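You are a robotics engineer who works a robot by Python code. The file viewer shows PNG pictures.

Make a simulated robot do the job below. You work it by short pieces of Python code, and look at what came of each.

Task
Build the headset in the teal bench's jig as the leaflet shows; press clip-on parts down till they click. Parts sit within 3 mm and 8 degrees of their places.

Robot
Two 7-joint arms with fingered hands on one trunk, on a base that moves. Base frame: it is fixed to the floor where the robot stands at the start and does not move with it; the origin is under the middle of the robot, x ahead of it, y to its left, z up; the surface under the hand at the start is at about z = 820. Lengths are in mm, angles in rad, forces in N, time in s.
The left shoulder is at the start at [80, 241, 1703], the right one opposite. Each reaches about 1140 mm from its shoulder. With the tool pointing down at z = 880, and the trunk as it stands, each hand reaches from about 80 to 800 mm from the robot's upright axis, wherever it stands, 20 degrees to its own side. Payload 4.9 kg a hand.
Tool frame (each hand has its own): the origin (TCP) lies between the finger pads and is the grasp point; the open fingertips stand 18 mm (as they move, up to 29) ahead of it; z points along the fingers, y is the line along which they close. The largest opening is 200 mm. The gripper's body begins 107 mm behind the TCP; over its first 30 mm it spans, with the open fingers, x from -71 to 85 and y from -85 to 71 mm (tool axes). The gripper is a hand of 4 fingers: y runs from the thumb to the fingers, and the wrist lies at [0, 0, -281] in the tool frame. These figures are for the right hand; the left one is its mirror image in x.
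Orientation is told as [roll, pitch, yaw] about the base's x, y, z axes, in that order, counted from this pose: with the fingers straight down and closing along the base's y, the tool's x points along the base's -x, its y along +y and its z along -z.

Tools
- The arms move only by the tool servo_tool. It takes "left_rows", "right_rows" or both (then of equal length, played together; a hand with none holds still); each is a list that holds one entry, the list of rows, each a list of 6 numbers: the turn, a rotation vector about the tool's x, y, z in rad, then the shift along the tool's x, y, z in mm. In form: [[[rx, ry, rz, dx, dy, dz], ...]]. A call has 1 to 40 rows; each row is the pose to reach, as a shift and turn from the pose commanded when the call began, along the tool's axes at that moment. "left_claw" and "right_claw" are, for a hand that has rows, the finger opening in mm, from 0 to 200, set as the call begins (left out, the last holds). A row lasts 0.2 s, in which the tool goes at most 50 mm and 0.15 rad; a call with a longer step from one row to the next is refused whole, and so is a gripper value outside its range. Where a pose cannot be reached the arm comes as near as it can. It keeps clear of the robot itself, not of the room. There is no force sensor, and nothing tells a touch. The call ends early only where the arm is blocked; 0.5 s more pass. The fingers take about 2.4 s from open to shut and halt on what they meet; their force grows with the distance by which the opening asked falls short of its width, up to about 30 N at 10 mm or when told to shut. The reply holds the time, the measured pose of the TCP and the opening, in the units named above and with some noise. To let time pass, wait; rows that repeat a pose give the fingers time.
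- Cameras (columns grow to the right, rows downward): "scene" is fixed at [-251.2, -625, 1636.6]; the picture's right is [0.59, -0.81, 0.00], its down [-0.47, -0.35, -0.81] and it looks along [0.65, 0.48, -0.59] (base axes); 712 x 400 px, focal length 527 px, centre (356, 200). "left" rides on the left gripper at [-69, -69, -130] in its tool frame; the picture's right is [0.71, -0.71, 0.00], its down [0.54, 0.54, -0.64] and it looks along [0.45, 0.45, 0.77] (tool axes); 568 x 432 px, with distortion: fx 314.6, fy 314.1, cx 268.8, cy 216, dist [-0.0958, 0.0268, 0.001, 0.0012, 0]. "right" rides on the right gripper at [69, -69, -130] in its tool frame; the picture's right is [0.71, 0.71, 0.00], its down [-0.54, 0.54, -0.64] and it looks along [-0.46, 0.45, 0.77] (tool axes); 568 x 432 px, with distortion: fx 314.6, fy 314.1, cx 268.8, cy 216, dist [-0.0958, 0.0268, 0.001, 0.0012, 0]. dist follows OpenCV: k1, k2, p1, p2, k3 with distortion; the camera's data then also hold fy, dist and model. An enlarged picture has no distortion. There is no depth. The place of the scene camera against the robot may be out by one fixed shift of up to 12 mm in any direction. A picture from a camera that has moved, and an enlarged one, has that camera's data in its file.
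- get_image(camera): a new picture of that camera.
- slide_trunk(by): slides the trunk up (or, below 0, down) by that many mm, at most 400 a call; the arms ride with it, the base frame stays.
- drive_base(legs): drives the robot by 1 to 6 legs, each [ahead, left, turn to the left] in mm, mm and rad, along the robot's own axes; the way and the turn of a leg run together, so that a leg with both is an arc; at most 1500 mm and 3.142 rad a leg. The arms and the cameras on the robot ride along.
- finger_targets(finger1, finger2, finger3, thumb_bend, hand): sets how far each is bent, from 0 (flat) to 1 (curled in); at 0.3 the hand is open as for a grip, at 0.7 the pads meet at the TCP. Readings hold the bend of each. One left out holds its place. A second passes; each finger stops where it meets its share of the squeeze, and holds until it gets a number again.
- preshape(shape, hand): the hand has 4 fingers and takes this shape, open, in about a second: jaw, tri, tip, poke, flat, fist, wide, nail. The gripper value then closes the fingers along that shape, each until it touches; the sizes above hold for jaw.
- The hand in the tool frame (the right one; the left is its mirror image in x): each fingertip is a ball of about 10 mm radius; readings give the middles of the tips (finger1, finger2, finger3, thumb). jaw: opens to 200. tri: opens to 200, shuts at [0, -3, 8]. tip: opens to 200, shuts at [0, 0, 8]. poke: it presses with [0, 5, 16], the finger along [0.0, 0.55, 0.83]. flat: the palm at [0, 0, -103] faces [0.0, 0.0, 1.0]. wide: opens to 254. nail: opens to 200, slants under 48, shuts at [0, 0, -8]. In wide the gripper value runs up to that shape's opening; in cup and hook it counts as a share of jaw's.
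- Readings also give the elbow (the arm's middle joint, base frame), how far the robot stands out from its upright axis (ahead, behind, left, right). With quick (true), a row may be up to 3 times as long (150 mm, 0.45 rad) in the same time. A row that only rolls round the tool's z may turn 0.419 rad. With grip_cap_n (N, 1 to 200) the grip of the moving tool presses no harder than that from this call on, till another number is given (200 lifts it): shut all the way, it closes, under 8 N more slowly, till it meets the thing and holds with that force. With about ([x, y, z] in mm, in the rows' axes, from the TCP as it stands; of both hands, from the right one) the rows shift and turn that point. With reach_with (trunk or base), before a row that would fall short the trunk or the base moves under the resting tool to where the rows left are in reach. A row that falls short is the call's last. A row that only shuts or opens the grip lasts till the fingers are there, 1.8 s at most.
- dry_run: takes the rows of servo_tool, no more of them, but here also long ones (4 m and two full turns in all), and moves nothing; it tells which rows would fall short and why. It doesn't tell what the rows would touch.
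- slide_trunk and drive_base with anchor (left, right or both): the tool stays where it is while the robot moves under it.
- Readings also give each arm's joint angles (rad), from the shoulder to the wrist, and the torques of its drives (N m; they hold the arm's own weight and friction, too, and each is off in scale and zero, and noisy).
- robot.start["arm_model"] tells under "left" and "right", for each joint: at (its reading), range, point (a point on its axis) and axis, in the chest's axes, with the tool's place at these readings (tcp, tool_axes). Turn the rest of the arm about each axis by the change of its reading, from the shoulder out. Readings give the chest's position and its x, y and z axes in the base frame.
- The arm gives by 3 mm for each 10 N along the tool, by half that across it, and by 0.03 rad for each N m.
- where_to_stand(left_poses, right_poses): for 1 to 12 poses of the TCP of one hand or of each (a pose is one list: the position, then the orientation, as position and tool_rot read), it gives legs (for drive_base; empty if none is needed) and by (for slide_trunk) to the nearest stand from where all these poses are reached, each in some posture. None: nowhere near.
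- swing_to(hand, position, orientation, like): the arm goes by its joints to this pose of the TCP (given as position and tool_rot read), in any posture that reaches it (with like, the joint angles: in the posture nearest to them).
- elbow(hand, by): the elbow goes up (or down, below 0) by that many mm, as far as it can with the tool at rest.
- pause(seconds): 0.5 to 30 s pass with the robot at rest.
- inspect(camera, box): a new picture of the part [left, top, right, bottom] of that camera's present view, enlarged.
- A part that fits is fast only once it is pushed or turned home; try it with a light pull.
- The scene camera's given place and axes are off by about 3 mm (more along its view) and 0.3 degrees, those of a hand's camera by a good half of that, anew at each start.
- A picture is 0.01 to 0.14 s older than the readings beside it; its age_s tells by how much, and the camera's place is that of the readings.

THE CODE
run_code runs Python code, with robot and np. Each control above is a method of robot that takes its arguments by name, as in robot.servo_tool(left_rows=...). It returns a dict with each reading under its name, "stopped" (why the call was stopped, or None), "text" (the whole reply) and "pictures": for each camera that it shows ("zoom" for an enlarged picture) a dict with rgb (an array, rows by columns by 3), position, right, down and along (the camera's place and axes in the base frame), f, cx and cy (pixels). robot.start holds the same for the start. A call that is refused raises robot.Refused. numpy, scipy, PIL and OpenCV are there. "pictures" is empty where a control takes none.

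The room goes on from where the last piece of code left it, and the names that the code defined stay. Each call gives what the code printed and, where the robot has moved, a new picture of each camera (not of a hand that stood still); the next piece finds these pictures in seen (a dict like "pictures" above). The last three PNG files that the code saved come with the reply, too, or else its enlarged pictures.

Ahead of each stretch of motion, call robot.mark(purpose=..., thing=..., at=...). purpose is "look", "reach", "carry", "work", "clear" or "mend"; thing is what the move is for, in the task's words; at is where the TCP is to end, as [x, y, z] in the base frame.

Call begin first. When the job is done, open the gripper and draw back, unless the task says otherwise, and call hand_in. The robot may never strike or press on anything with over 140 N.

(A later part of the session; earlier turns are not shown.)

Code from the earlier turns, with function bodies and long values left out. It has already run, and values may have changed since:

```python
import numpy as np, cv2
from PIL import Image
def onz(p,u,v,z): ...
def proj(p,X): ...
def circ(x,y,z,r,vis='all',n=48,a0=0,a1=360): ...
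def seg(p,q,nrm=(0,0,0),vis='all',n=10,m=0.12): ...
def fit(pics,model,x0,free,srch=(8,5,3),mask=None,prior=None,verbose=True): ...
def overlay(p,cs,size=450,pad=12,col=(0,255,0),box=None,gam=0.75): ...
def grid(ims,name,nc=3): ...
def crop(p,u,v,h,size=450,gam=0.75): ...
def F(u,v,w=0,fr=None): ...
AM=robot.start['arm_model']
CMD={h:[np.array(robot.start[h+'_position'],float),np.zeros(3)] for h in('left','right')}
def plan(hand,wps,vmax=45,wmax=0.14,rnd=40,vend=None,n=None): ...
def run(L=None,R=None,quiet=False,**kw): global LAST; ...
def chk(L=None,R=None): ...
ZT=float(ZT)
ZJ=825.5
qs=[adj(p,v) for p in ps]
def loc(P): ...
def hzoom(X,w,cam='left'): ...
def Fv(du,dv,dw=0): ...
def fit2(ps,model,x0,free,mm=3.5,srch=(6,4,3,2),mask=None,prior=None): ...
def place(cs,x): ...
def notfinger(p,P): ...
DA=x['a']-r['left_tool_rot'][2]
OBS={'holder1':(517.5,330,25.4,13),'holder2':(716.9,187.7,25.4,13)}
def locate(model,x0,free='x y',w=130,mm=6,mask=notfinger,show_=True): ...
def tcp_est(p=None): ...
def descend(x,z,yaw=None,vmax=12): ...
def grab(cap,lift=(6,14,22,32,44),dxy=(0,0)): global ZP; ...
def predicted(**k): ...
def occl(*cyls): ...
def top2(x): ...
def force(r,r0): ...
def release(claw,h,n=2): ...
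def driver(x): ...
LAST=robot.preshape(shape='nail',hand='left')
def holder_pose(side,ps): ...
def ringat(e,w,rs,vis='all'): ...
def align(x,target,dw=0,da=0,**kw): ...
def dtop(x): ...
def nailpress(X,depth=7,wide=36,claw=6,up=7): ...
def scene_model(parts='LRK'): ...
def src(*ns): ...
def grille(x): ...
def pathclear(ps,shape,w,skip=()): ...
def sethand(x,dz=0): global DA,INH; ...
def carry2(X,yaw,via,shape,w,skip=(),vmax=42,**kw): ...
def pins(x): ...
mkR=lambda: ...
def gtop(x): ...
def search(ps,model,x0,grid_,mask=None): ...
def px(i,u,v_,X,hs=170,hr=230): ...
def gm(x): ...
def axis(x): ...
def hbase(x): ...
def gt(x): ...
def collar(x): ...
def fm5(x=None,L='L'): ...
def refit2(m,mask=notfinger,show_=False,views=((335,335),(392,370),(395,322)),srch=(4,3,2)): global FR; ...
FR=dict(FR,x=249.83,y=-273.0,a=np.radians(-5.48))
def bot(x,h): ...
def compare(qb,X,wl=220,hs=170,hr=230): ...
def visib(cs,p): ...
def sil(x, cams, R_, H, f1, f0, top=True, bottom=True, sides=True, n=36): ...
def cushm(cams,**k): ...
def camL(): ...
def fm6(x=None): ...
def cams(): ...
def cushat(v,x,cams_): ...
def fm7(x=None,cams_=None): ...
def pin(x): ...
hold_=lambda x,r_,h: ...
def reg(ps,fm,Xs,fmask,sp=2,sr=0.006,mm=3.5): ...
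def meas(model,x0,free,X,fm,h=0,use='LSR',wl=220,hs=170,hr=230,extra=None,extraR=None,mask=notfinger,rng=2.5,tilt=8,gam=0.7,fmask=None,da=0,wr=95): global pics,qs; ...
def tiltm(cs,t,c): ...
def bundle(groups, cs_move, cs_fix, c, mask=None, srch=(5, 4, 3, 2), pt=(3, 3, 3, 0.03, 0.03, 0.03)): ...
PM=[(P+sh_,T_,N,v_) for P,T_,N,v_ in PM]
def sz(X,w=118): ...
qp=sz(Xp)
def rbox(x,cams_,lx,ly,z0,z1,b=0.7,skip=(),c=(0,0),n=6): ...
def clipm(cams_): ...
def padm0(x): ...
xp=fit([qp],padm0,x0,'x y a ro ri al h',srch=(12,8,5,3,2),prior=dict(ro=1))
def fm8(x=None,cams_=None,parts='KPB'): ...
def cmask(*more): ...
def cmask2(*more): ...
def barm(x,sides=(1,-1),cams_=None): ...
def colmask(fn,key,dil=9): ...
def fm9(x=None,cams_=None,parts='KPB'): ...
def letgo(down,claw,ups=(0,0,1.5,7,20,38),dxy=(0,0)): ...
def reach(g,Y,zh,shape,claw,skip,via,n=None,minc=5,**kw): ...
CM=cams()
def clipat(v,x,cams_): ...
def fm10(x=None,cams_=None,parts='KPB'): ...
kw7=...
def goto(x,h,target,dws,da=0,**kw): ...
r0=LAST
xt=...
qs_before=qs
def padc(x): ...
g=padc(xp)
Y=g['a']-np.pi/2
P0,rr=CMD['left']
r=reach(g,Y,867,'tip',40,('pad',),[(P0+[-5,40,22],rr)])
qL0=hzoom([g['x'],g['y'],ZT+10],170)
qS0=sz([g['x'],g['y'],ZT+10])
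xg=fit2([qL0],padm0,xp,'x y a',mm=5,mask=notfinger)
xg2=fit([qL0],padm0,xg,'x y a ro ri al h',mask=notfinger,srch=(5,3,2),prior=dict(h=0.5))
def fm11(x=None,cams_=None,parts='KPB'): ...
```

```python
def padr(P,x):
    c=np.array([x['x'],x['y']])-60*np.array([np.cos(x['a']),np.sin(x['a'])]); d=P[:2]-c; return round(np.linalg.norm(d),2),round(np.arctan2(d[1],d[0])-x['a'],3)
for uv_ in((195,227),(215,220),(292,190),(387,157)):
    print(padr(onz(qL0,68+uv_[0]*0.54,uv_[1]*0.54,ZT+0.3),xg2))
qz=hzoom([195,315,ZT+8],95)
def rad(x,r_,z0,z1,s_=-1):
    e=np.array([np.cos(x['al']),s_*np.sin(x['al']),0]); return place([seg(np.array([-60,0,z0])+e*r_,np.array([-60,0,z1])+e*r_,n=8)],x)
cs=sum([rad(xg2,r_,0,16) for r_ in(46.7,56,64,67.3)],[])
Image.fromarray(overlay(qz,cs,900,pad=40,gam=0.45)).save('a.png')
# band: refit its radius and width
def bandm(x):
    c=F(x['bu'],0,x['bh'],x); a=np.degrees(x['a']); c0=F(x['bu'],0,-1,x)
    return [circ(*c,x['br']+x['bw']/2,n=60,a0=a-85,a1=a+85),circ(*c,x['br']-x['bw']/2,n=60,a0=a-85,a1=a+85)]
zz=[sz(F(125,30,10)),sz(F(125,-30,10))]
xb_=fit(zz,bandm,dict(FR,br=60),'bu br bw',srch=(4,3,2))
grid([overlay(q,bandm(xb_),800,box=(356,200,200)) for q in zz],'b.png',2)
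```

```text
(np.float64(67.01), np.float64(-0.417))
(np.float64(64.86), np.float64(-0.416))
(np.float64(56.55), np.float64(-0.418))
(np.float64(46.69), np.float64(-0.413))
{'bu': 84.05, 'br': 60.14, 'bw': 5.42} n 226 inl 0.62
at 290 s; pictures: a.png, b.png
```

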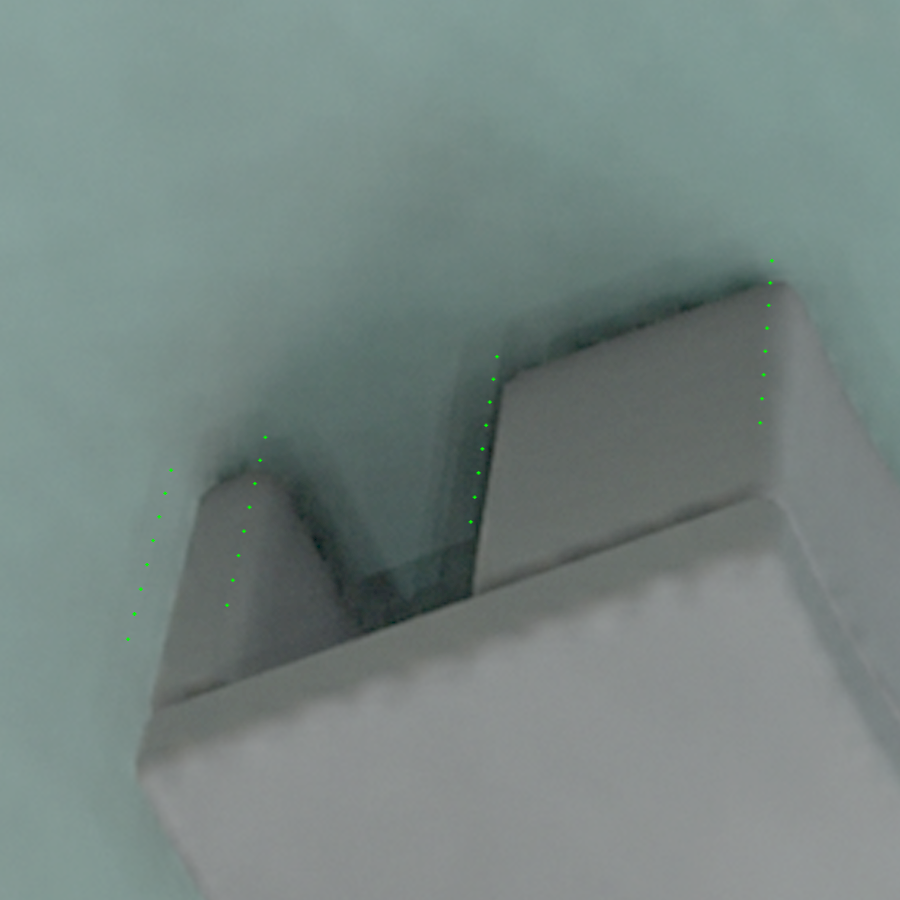

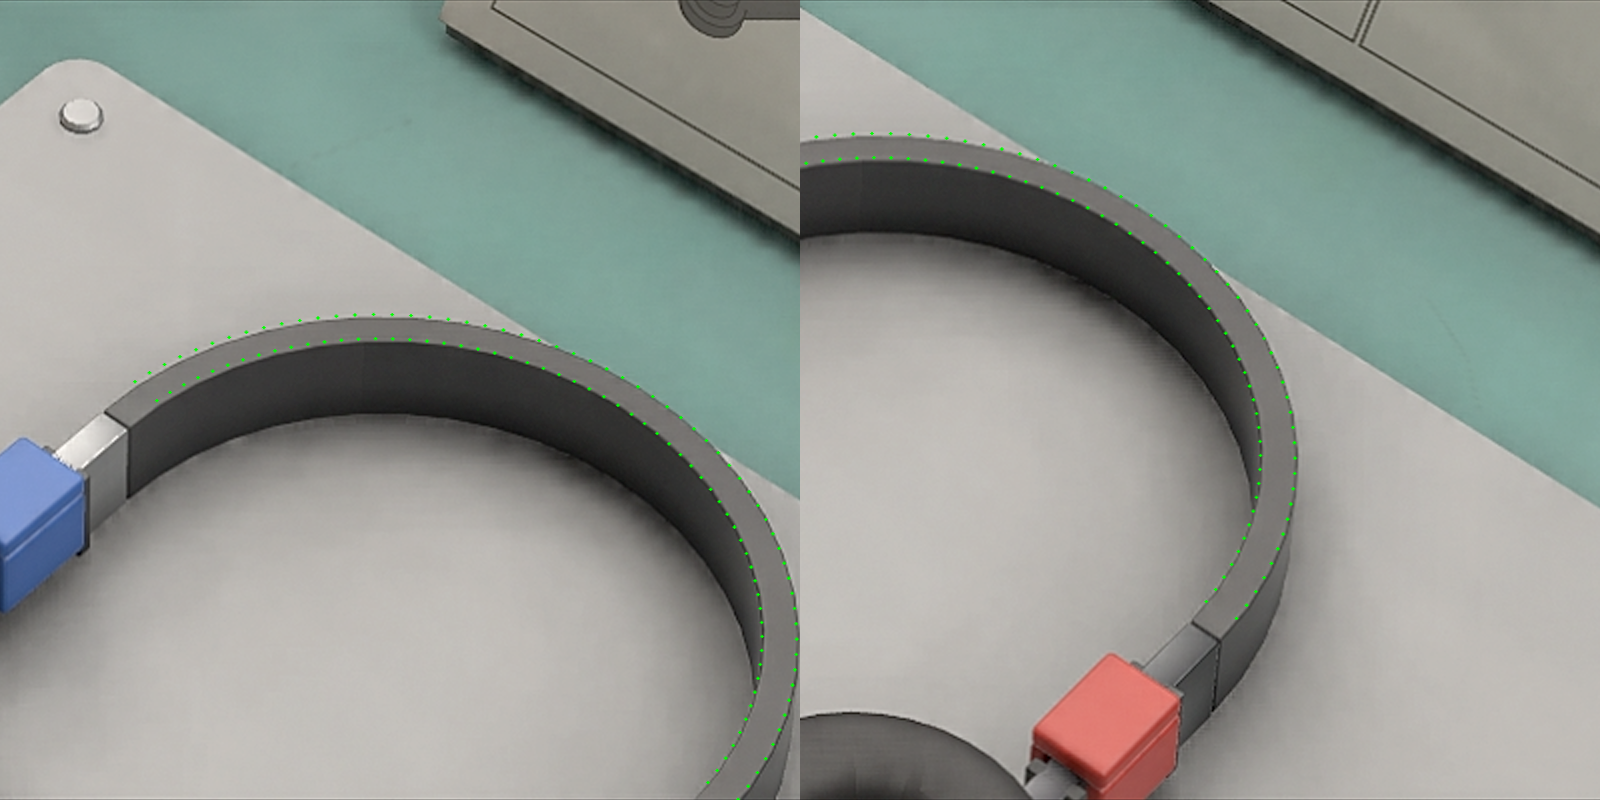

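```python
PD=dict(ro=67,ri=46.3,al=0.42,h=19.3,s1=56.1,s2=63.9)
def padm(x):
    ro,ri,al,h=x['ro'],x['ri'],np.degrees(x['al']),x['h']; cx=-60
    cs=[circ(cx,0,h,ro-0.15,'all',24,-al*0.93,al*1.01),circ(cx,0,h,ri+0.15,'all',20,-al*0.93,al*1.03),circ(cx,0,0,ro,'near',20,-al*0.93,al*1.03),circ(cx,0,0,ri,'far',20,-al*0.93,al*1.03)]
    for s_ in(-1,1):
        e=np.array([np.cos(x['al']),s_*np.sin(x['al']),0]); nn=np.array([-np.sin(x['al']),s_*np.cos(x['al']),0]); c0=np.array([cx,0,0]); Z=np.array([0,0,1.])
        cs.append(seg(c0+e*ri+h*Z,c0+e*ro+h*Z,nn,'far',10))
        cs.append(seg(c0+e*ri,c0+e*x['s1'],nn,'near',6))
        for r_ in(ro,x['s1']): cs.append(seg(c0+e*r_+Z,c0+e*r_+12*Z,nn,'near',6))
    return place(cs,x)
qL0=hzoom([g['x'],g['y'],ZT+10],170)
xg=fit([qL0],padm,dict(xg2,**PD),'x y a',mask=notfinger,srch=(8,5,3,2))
xg2=fit([qL0],padm,xg,'x y a ri al h s1',mask=notfinger,srch=(5,3,2))
xs_=fit([qp],padm,dict(xp,**PD),'x y a ri al h',srch=(6,4,3,2))
grid([overlay(qL0,padm(xg2),800,box=(284,216,180),gam=0.55),overlay(qp,padm(xs_),800,gam=0.55,pad=30)],'a.png',2)
```

```text
{'x': 216.58, 'y': 311.69, 'a': np.float64(-86.99)} n 75 inl 0.87
{'x': 216.58, 'y': 311.48, 'a': np.float64(-86.93), 'ri': 46.03, 'al': 0.42, 'h': 19.27, 's1': 56.15} n 75 inl 0.97
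{'x': 218.74, 'y': 311.27, 'a': np.float64(-83.83), 'ri': 45.94, 'al': 0.39, 'h': 19.36} n 78 inl 1.00
at 290 s; pictures: a.png
```

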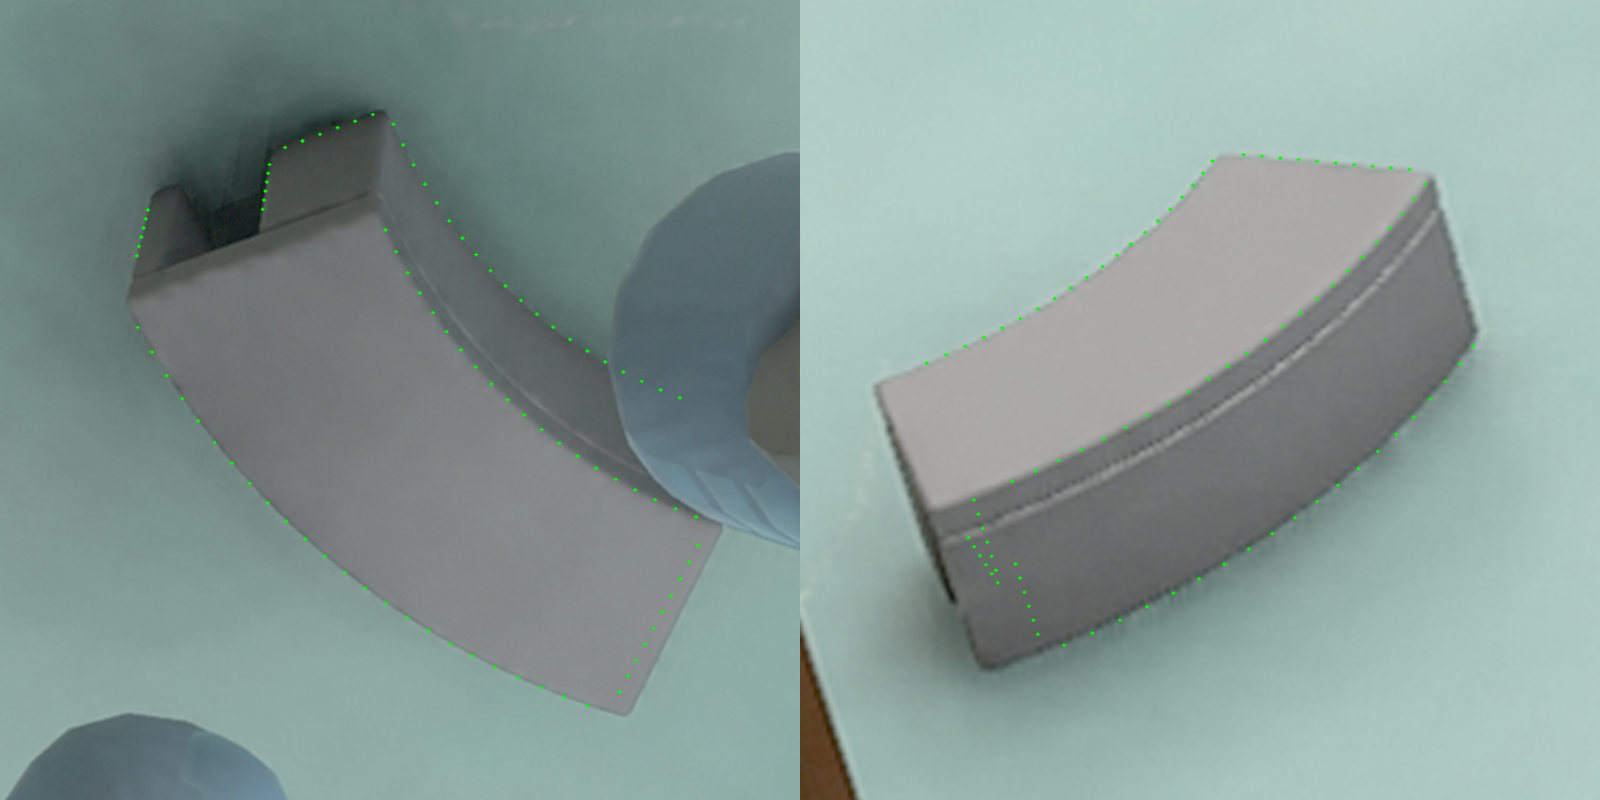

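```python
PD=dict(ro=67,ri=46.0,al=0.434,h=19.3,s1=56.1,s2=63.9)
def slide(x,da): return dict(x,x=x['x']+60*(np.cos(x['a']+da)-np.cos(x['a'])),y=x['y']+60*(np.sin(x['a']+da)-np.sin(x['a'])),a=x['a']+da)
xg2=fit([qL0],padm,slide(dict(xg2,**PD),0.013),'x y a ri al h s1',mask=notfinger,srch=(5,3,2))
xs_=fit([qp],padm,slide(dict(xs_,**PD),-0.045),'x y a ri al h',srch=(4,3,2))
grid([overlay(qL0,padm(xg2),800,box=(284,216,180),gam=0.55),overlay(qp,padm(xs_),800,gam=0.55,pad=30)],'a.png',2)
```

```text
{'x': 217.43, 'y': 311.51, 'a': np.float64(-86.13), 'ri': 46.03, 'al': 0.43, 'h': 19.25, 's1': 56.15} n 84 inl 0.98
{'x': 218.01, 'y': 311.19, 'a': np.float64(-84.54), 'ri': 45.93, 'al': 0.41, 'h': 19.36} n 77 inl 0.99
at 290 s; pictures: a.png
```

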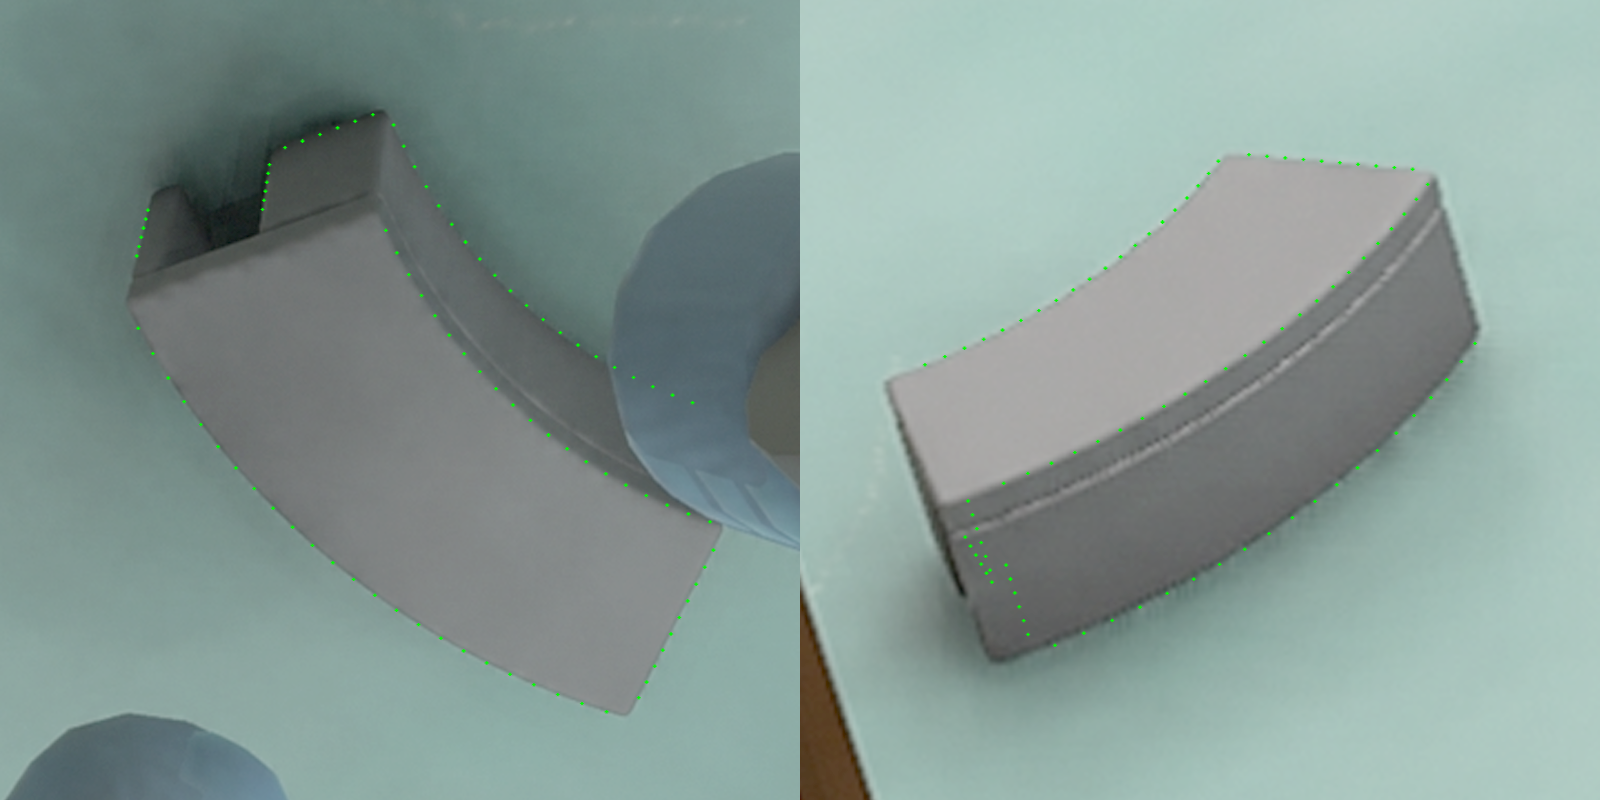

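```python
PD={k:xg2[k] for k in PD}
r=descend(padc(xg2),841.0,yaw=xg2['a']-np.pi/2)
grab(5)
for k in('pad1','pad2','pad3'): OBS.pop(k)
x1=locate(padm,dict(xg2),'x y a',w=170,show_=True); sethand(x1); Image.open('a.png').save('b.png')
X=F(144.2,0,21.3); robot.mark(purpose='carry',thing='headband pad',at=[float(v) for v in X+[-3,0,4]])
P0,rr=CMD['left']; Y=FR['a']-DA; print(np.degrees(Y))
r=carry2(X,Y,[(P0+[3,-10,70],rr+[0,0,0.04]),((360,-170,915),(0,0,Y))],'tip',20)
CM=cams()
kw8=dict(extra=[F(0,60,25),F(100,50,18),F(100,-50,18),F(30,-60,25),F(60,60,18),F(60,-60,18)],extraR=[F(30,-70,20),F(50,60,20)],wl=170,hs=170,hr=200,gam=0.6,fmask=cmask2(),mask=notfinger)
xp_=predicted(**PD)
xt=meas(padm,xp_,'x y a',F(140,0,28),fm11()+PM,da=2,use='L',**kw8)
```

```text
left t 291.3 pos [215.9 313.9 840.9] -cmd [-1.87 -0.23  1.51] rot err mrad [-0.13  2.   -4.99] w 39.2 stopped None
left t 292.8 pos [216.  313.9 841. ] -cmd [-1.77 -0.23  1.61] rot err mrad [-0.13  2.   -4.99] w 14.2 stopped None
[[-138.0, -0.5, -5.7], [-0.2, 17.7, 9.4], [136.8, -0.2, -6.2], [0.0, -17.9, 7.8]] [-1.59, -3.58, 0.47, 8.54, -0.31, 0.03, 0.13]
{'x': 218.19, 'y': 310.66, 'a': np.float64(-85.77)} n 72 inl 0.85
in hand [ 1.99  3.31 21.64] 90.35807117587201
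-95.87711080606226
22 rows, least clearance (30.0, 'stackL')
left t 297.6 pos [ 392.9 -288.6  868. ] -cmd [-0.2  -0.79  0.36] rot err mrad [-0.99  0.1   2.37] w 13.8 stopped None
[[-120.6, -0.1, 3.5], [-0.2, 17.7, 9.4], [121.7, -0.1, 3.9], [0.0, -17.9, 7.8]] [-1.66, 19.94, 3.87, 7.93, -0.18, 0.04, 0.06]
reg [-4.51  1.17 -1.18] [  0.68 -13.47  -5.39] 117
reg [-0.38  0.73  0.99] [ 0.17 -3.76 -1.62] 332
{'x': 393.52, 'y': -286.17, 'a': np.float64(-5.82)} n 67 inl 0.91
origin [144.84  -0.13  20.98] bottom [144.84  -0.13  20.98] turn -0.3
at 298 s; pictures: scene, left, b.png, a.png
```

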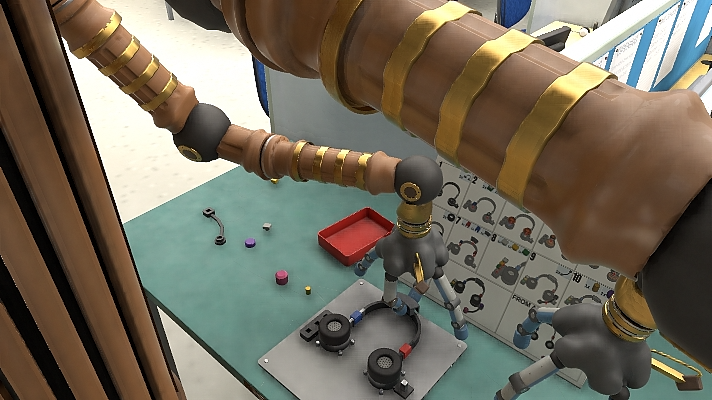

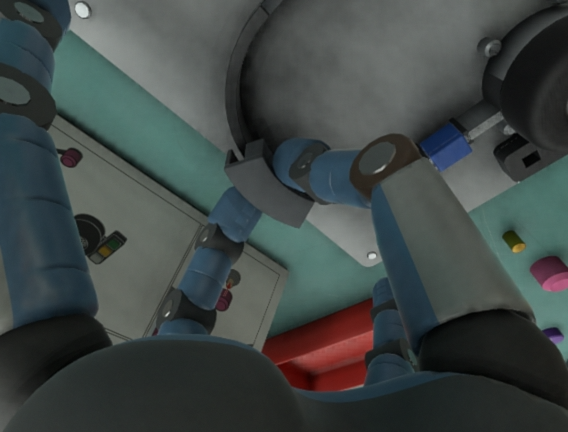

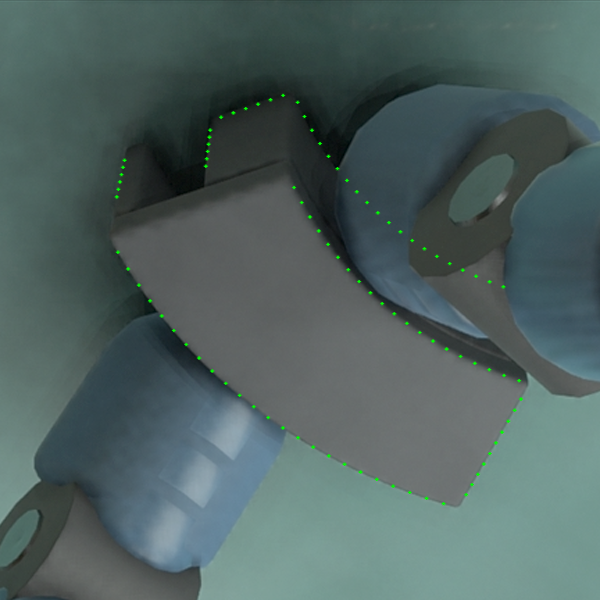

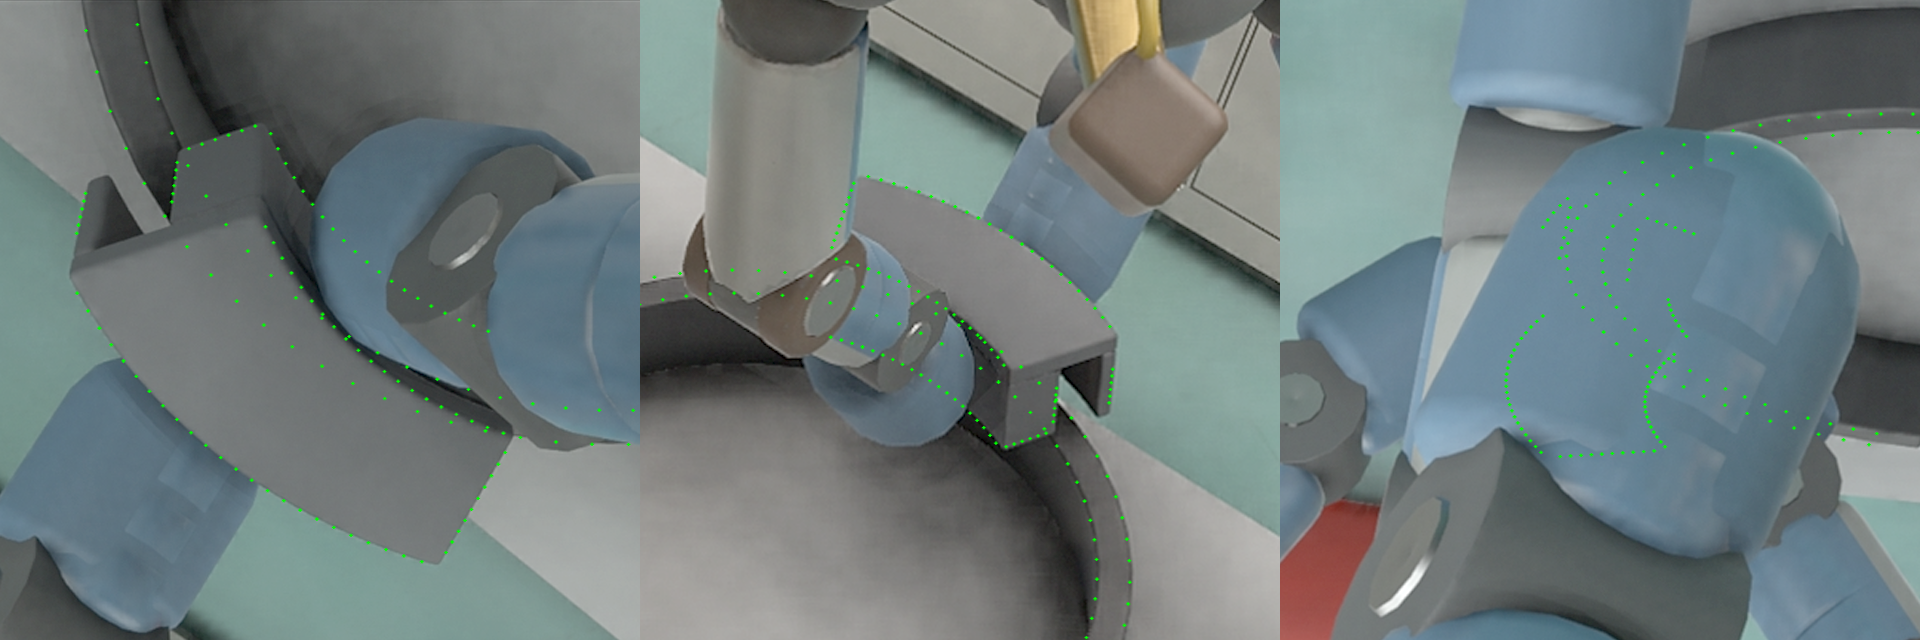

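```python
x2=fit(qs[:2],padm,xt,'x y z a tx ty',mask=notfinger,srch=(3,2),prior=dict(z=0.7)); print(loc(bot(x2,0)),np.degrees(x2['a']-FR['a']))
x3=fit(qs[1:2],padm,xt,'x y a',mask=notfinger,srch=(3,2)); print(loc(bot(x3,0)),np.degrees(x3['a']-FR['a']))
```

```text
{'x': 393.13, 'y': -286.67, 'z': 846.97, 'a': np.float64(-6.08), 'tx': np.float64(-0.88), 'ty': np.float64(0.46)} n 119 inl 0.80
[144.51  -0.67  21.47] -0.5597753247504453
{'x': 393.57, 'y': -286.51, 'a': np.float64(-5.43)} n 51 inl 0.90
[144.93  -0.47  20.98] 0.08724216497136
at 298 s; pictures: none, as the robot has not moved
```

```python
r0=LAST
xt=dict(xt,x=(xt['x']+x2['x'])/2,y=(xt['y']+x2['y'])/2,z=xt['z']+0.2)
xt=goto(xt,0,(144.2,-0.2),[-0.3,-1.0,-2.5,-4.7,-7],da=0.3)
xt=meas(padm,xt,'x y a tx ty',F(140,0,22),fm11()+PM,use='LS',tilt=3,rng=2,**kw8)
```

```text
shift [-0.47  0.2 ]
left t 299.0 pos [ 391.9 -288.5  860.8] -cmd [-0.75 -0.94  0.16] rot err mrad [-0.89  1.1  -5.87] w 13.8 stopped None
[[-120.6, -0.1, 3.5], [-0.2, 17.7, 9.4], [121.7, -0.1, 3.9], [0.0, -17.9, 7.8]] force [-0.33 -0.19  0.5 ]
reg [-4.94  1.05 -0.74] [  1.53 -18.45  -6.01] 116
reg [-1.58  0.68  2.34] [ -1.53 -10.35  -1.41] 334
{'x': 393.83, 'y': -285.73, 'a': np.float64(-5.96), 'tx': np.float64(0.08), 'ty': np.float64(-0.18)} n 117 inl 0.66
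origin [145.11   0.33  14.18] bottom [145.11   0.33  14.18] turn -0.44
at 299 s; pictures: scene, left, a.png
```

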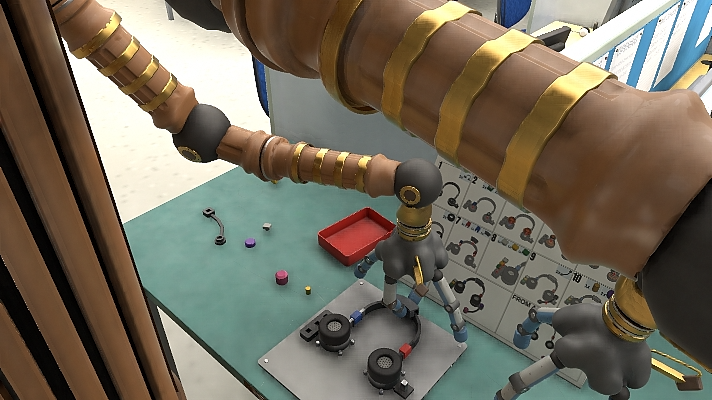

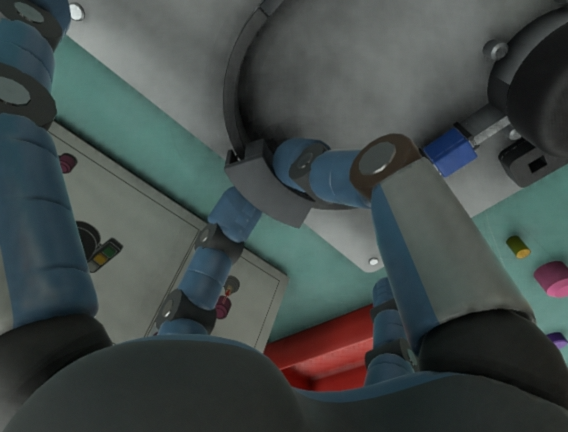

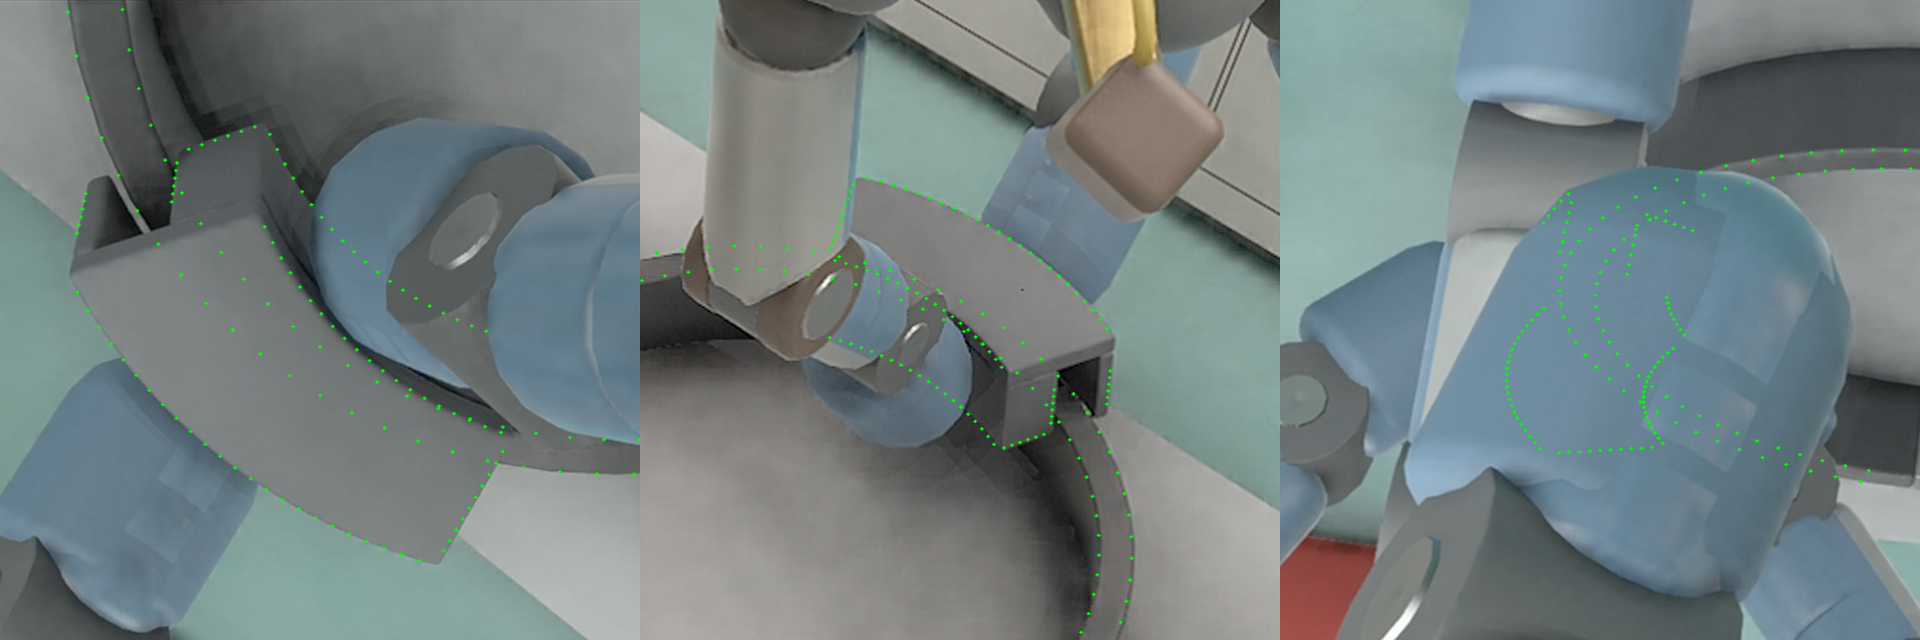

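```python
robot.mark(purpose='work',thing='headband pad: press it home',at=[float(v) for v in F(141,0,23)])
P0,rr=CMD['left']
r=run([(P0+Fv(-0.4,0,-d),rr) for d in (3,7,10.5,13.5,16,18.5,18.5)]); print(r['left_fingertips'],force(r,r0))
xt=meas(padm,dict(xt,tx=0,ty=0,a=FR['a'],**dict(zip('xyz',F(144.2,0,1.7)))),'x y a',F(140,0,12),fm11()+PM,use='LS',rng=2,**kw8); qs_before=qs
```

```text
left t 300.7 pos [ 391.8 -289.4  846. ] -cmd [-0.45 -1.87  3.86] rot err mrad [ 0.1   1.   -3.86] w 13.7 stopped None
[[-120.6, -0.1, 3.5], [0.2, 16.9, 9.2], [121.7, -0.1, 3.9], [0.0, -17.9, 7.8]] [-0.41  0.06  6.14]
reg [-4.37  1.27  1.23] [ -0.96 -16.68  -4.42] 115
reg [-1.71  0.94  2.43] [ -1.75 -10.58  -1.41] 319
{'x': 393.74, 'y': -285.33, 'a': np.float64(-5.43)} n 114 inl 0.81
origin [144.98   0.72   1.7 ] bottom [144.98   0.72   1.7 ] turn 0.09
at 301 s; pictures: scene, left, a.png
```

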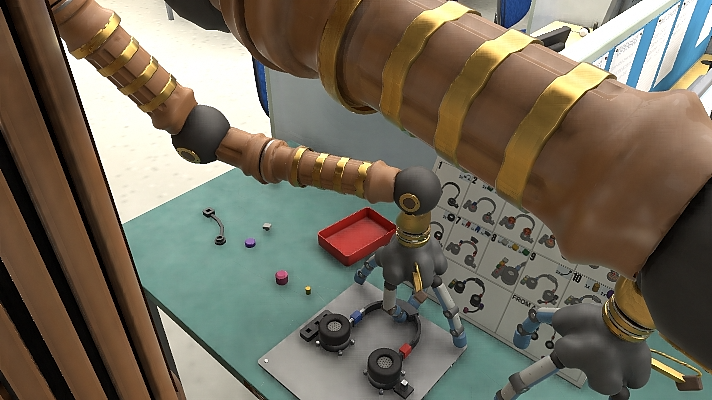

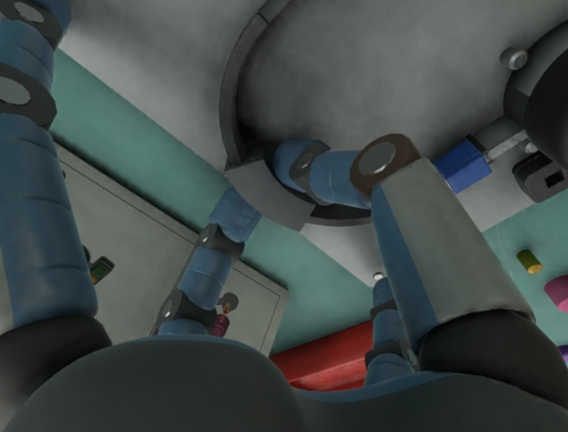

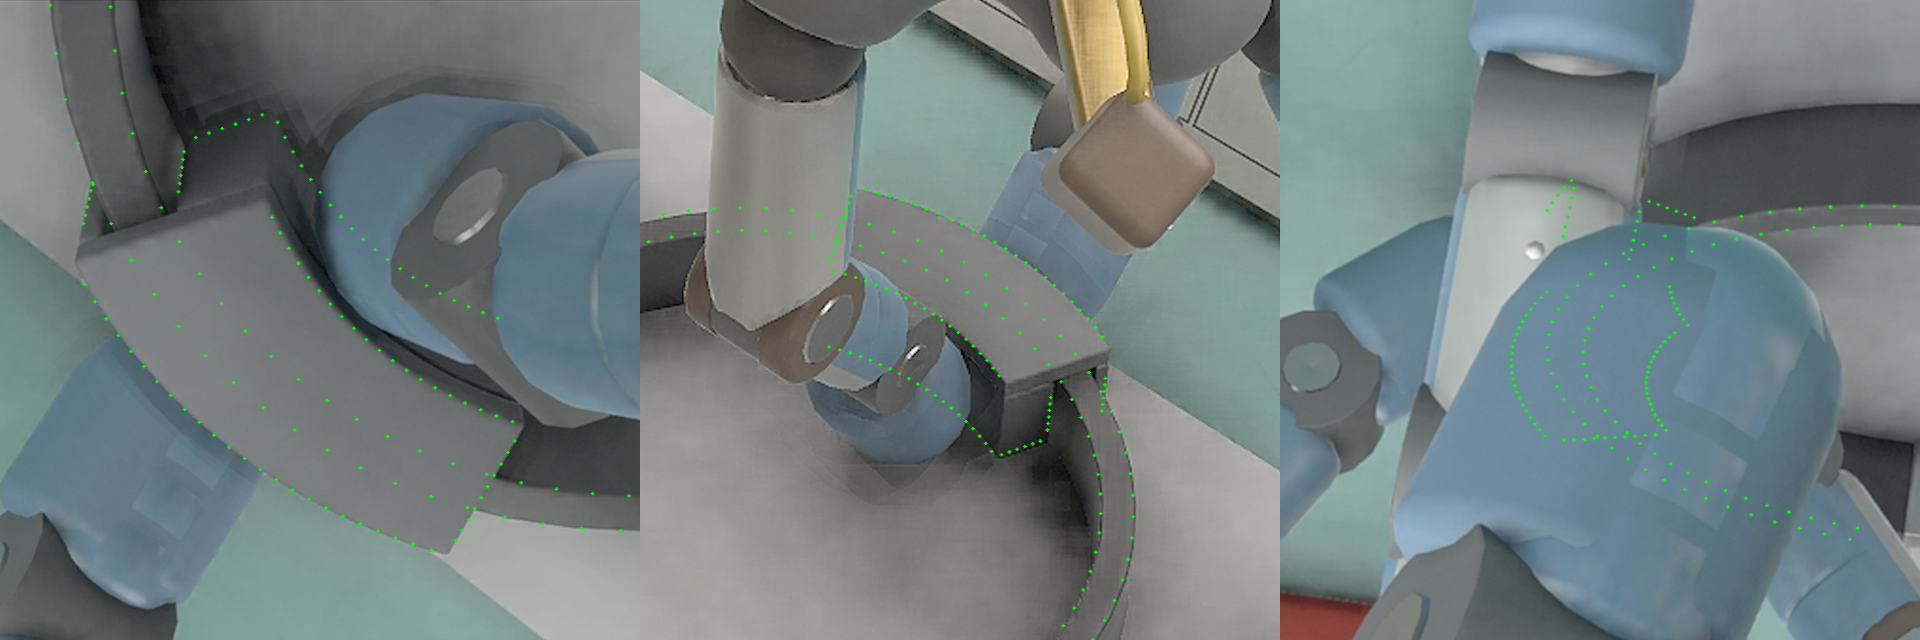

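```python
robot.mark(purpose='work',thing='headband pad: light pull',at=[float(v) for v in F(141,0,25)])
P0,rr=CMD['left']
r=run([(P0+Fv(0,0,d),rr) for d in (2.5,4.6,5.8)]); print(r['left_fingertips'],force(r,r0))
compare(qs_before,F(140,0,12),hs=170,hr=260)
```

```text
left t 301.5 pos [ 391.9 -289.   848.3] -cmd [-0.35 -1.47  0.36] rot err mrad [ 0.1   1.   -3.86] w 13.4 stopped None
[[-120.6, -0.1, 3.5], [0.2, 16.9, 9.2], [121.7, -0.1, 3.9], [-1.0, -18.3, 9.4]] [-0.21 -0.15  0.02]
at 302 s; pictures: scene, a.png
```

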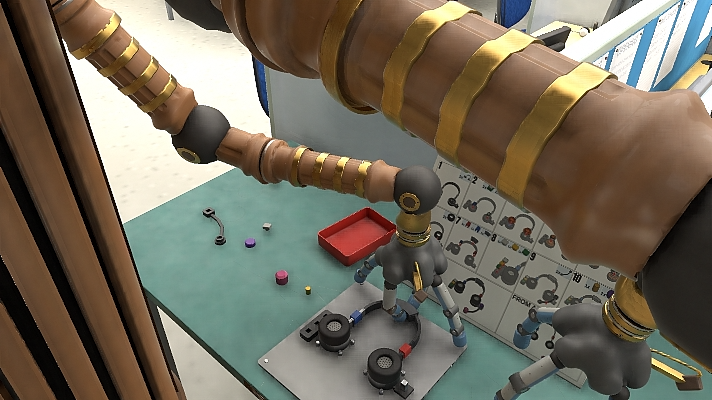

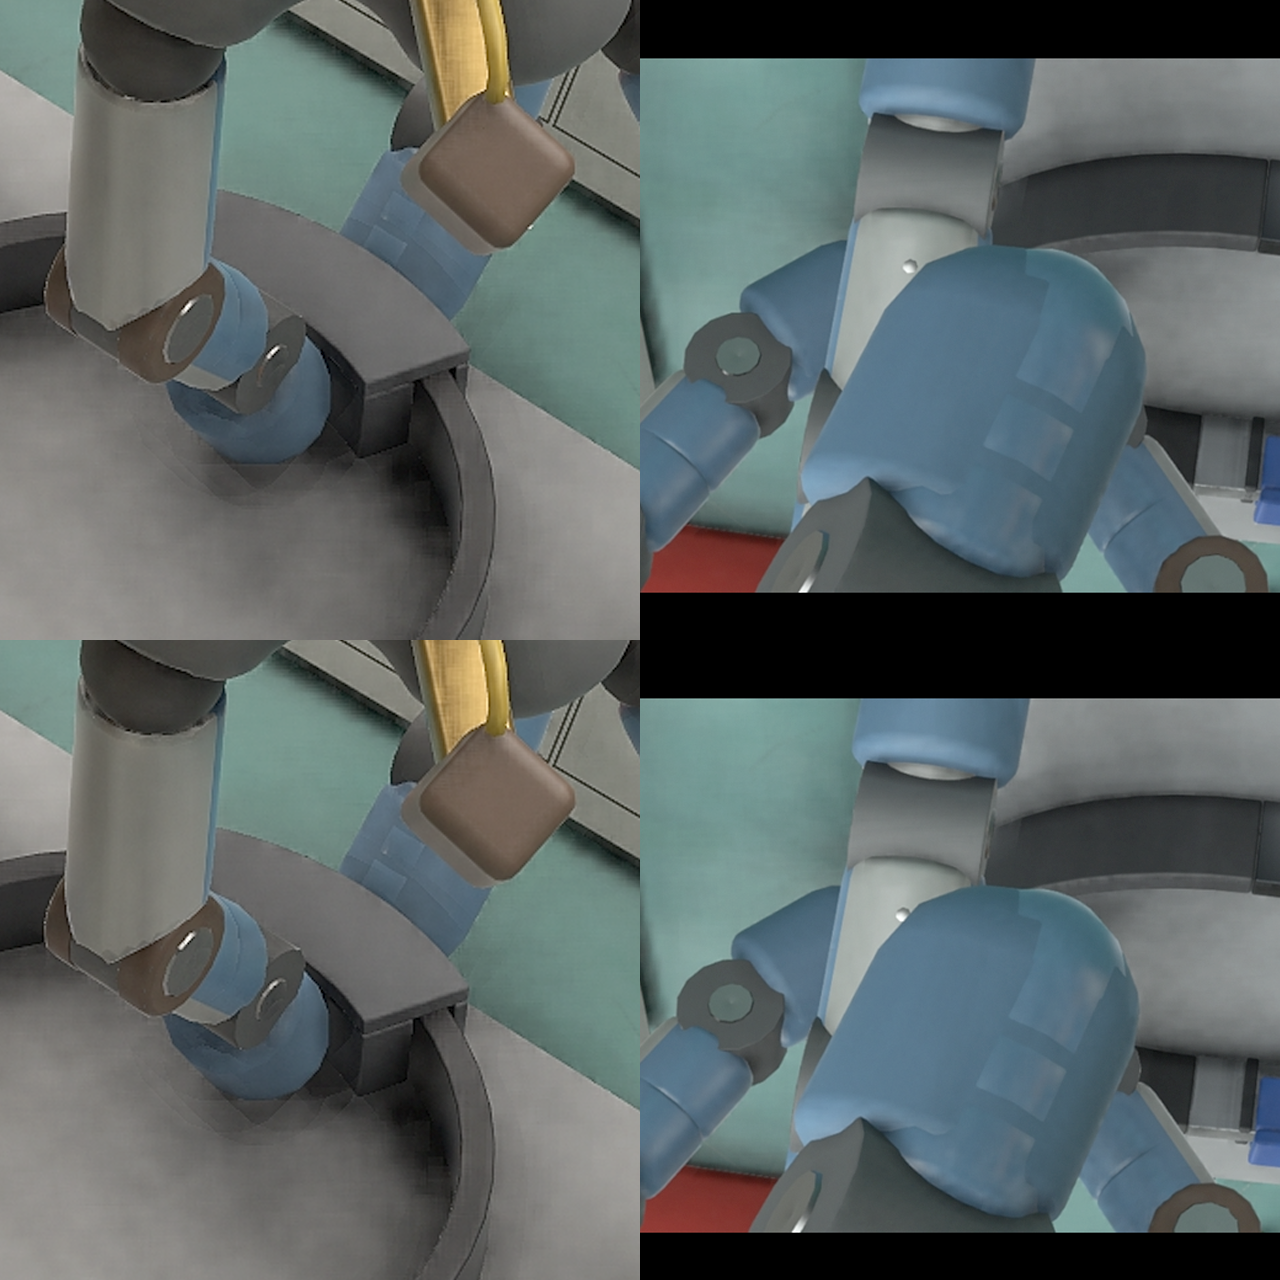

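```python
def shifts(q0,q1,pts,h=22):
    out={}
    for n,X in pts.items():
        a=crop(q0,*proj(q0,X),h,h*8,gam=0.7).astype(np.float32).mean(2); b=crop(q1,*proj(q1,X),h,h*8,gam=0.7).astype(np.float32).mean(2)
        a=cv2.GaussianBlur(a,(0,0),3); b=cv2.GaussianBlur(b,(0,0),3); m=28
        res=cv2.matchTemplate(b,a[m:-m,m:-m],cv2.TM_CCOEFF_NORMED); _,mx,_,l_=cv2.minMaxLoc(res)
        kz=np.linalg.norm(proj(q0,np.array(X)+[0,0,1])-proj(q0,X)); out[n]=(round((l_[0]-m)/4/kz,2),round(-(l_[1]-m)/4/kz,2),round(mx,2))
    return out
q1=sz(F(140,0,12)); q0=qs_before[1]
c=lambda a,r_,w:F(84.2+r_*np.cos(np.radians(a)),r_*np.sin(np.radians(a)),w)
print(shifts(q0,q1,{'pad end':c(-25,50,21),'band R':c(-55,60,17),'band R2':c(-75,60,17),'band L':c(55,60,15),'jig corner':F(165,105,0)}))
```

```text
{'pad end': (np.float64(-0.36), np.float64(0.47), 0.99), 'band R': (np.float64(-0.24), np.float64(1.07), 0.99), 'band R2': (np.float64(-0.12), np.float64(0.47), 0.93), 'band L': (np.float64(-0.96), np.float64(0.24), 1.0), 'jig corner': (np.float64(0.0), np.float64(0.0), 1.0)}
at 302 s; pictures: 1483_zoom.png
```

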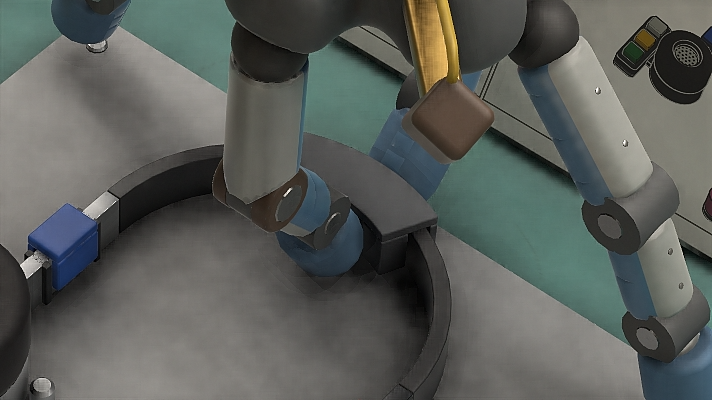

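```python
P0,rr=CMD['left']
r=run([(P0+Fv(0,0,1.6),rr)]); print(r['left_fingertips'],force(r,r0))
q2=sz(F(140,0,12))
print(shifts(q1,q2,{'pad end':c(-25,50,21),'band R':c(-55,60,17),'band seam':F(84,-60,17),'blue':F(70,60,20),'band L':c(55,60,15),'jig corner':F(165,105,0)}))
grid([crop(q,*proj(q,F(130,-25,15)),90,640) for q in(q1,q2)],'a.png',2)
```

```text
left t 302.9 pos [ 391.9 -288.1  850.7] -cmd [-0.35 -0.57  1.16] rot err mrad [ 0.1   1.   -3.86] w 13.4 stopped None
[[-120.6, -0.1, 3.5], [0.2, 16.9, 9.2], [121.7, -0.1, 3.9], [-1.0, -18.3, 9.4]] [ 0.33 -0.48 -0.27]
{'pad end': (np.float64(0.0), np.float64(1.9), 0.99), 'band R': (np.float64(0.12), np.float64(0.95), 0.99), 'band seam': (np.float64(1.65), np.float64(0.0), 0.98), 'blue': (np.float64(-0.36), np.float64(0.83), 0.99), 'band L': (np.float64(-0.48), np.float64(1.57), 0.99), 'jig corner': (np.float64(0.0), np.float64(0.0), 1.0)}
at 303 s; pictures: scene, a.png
```

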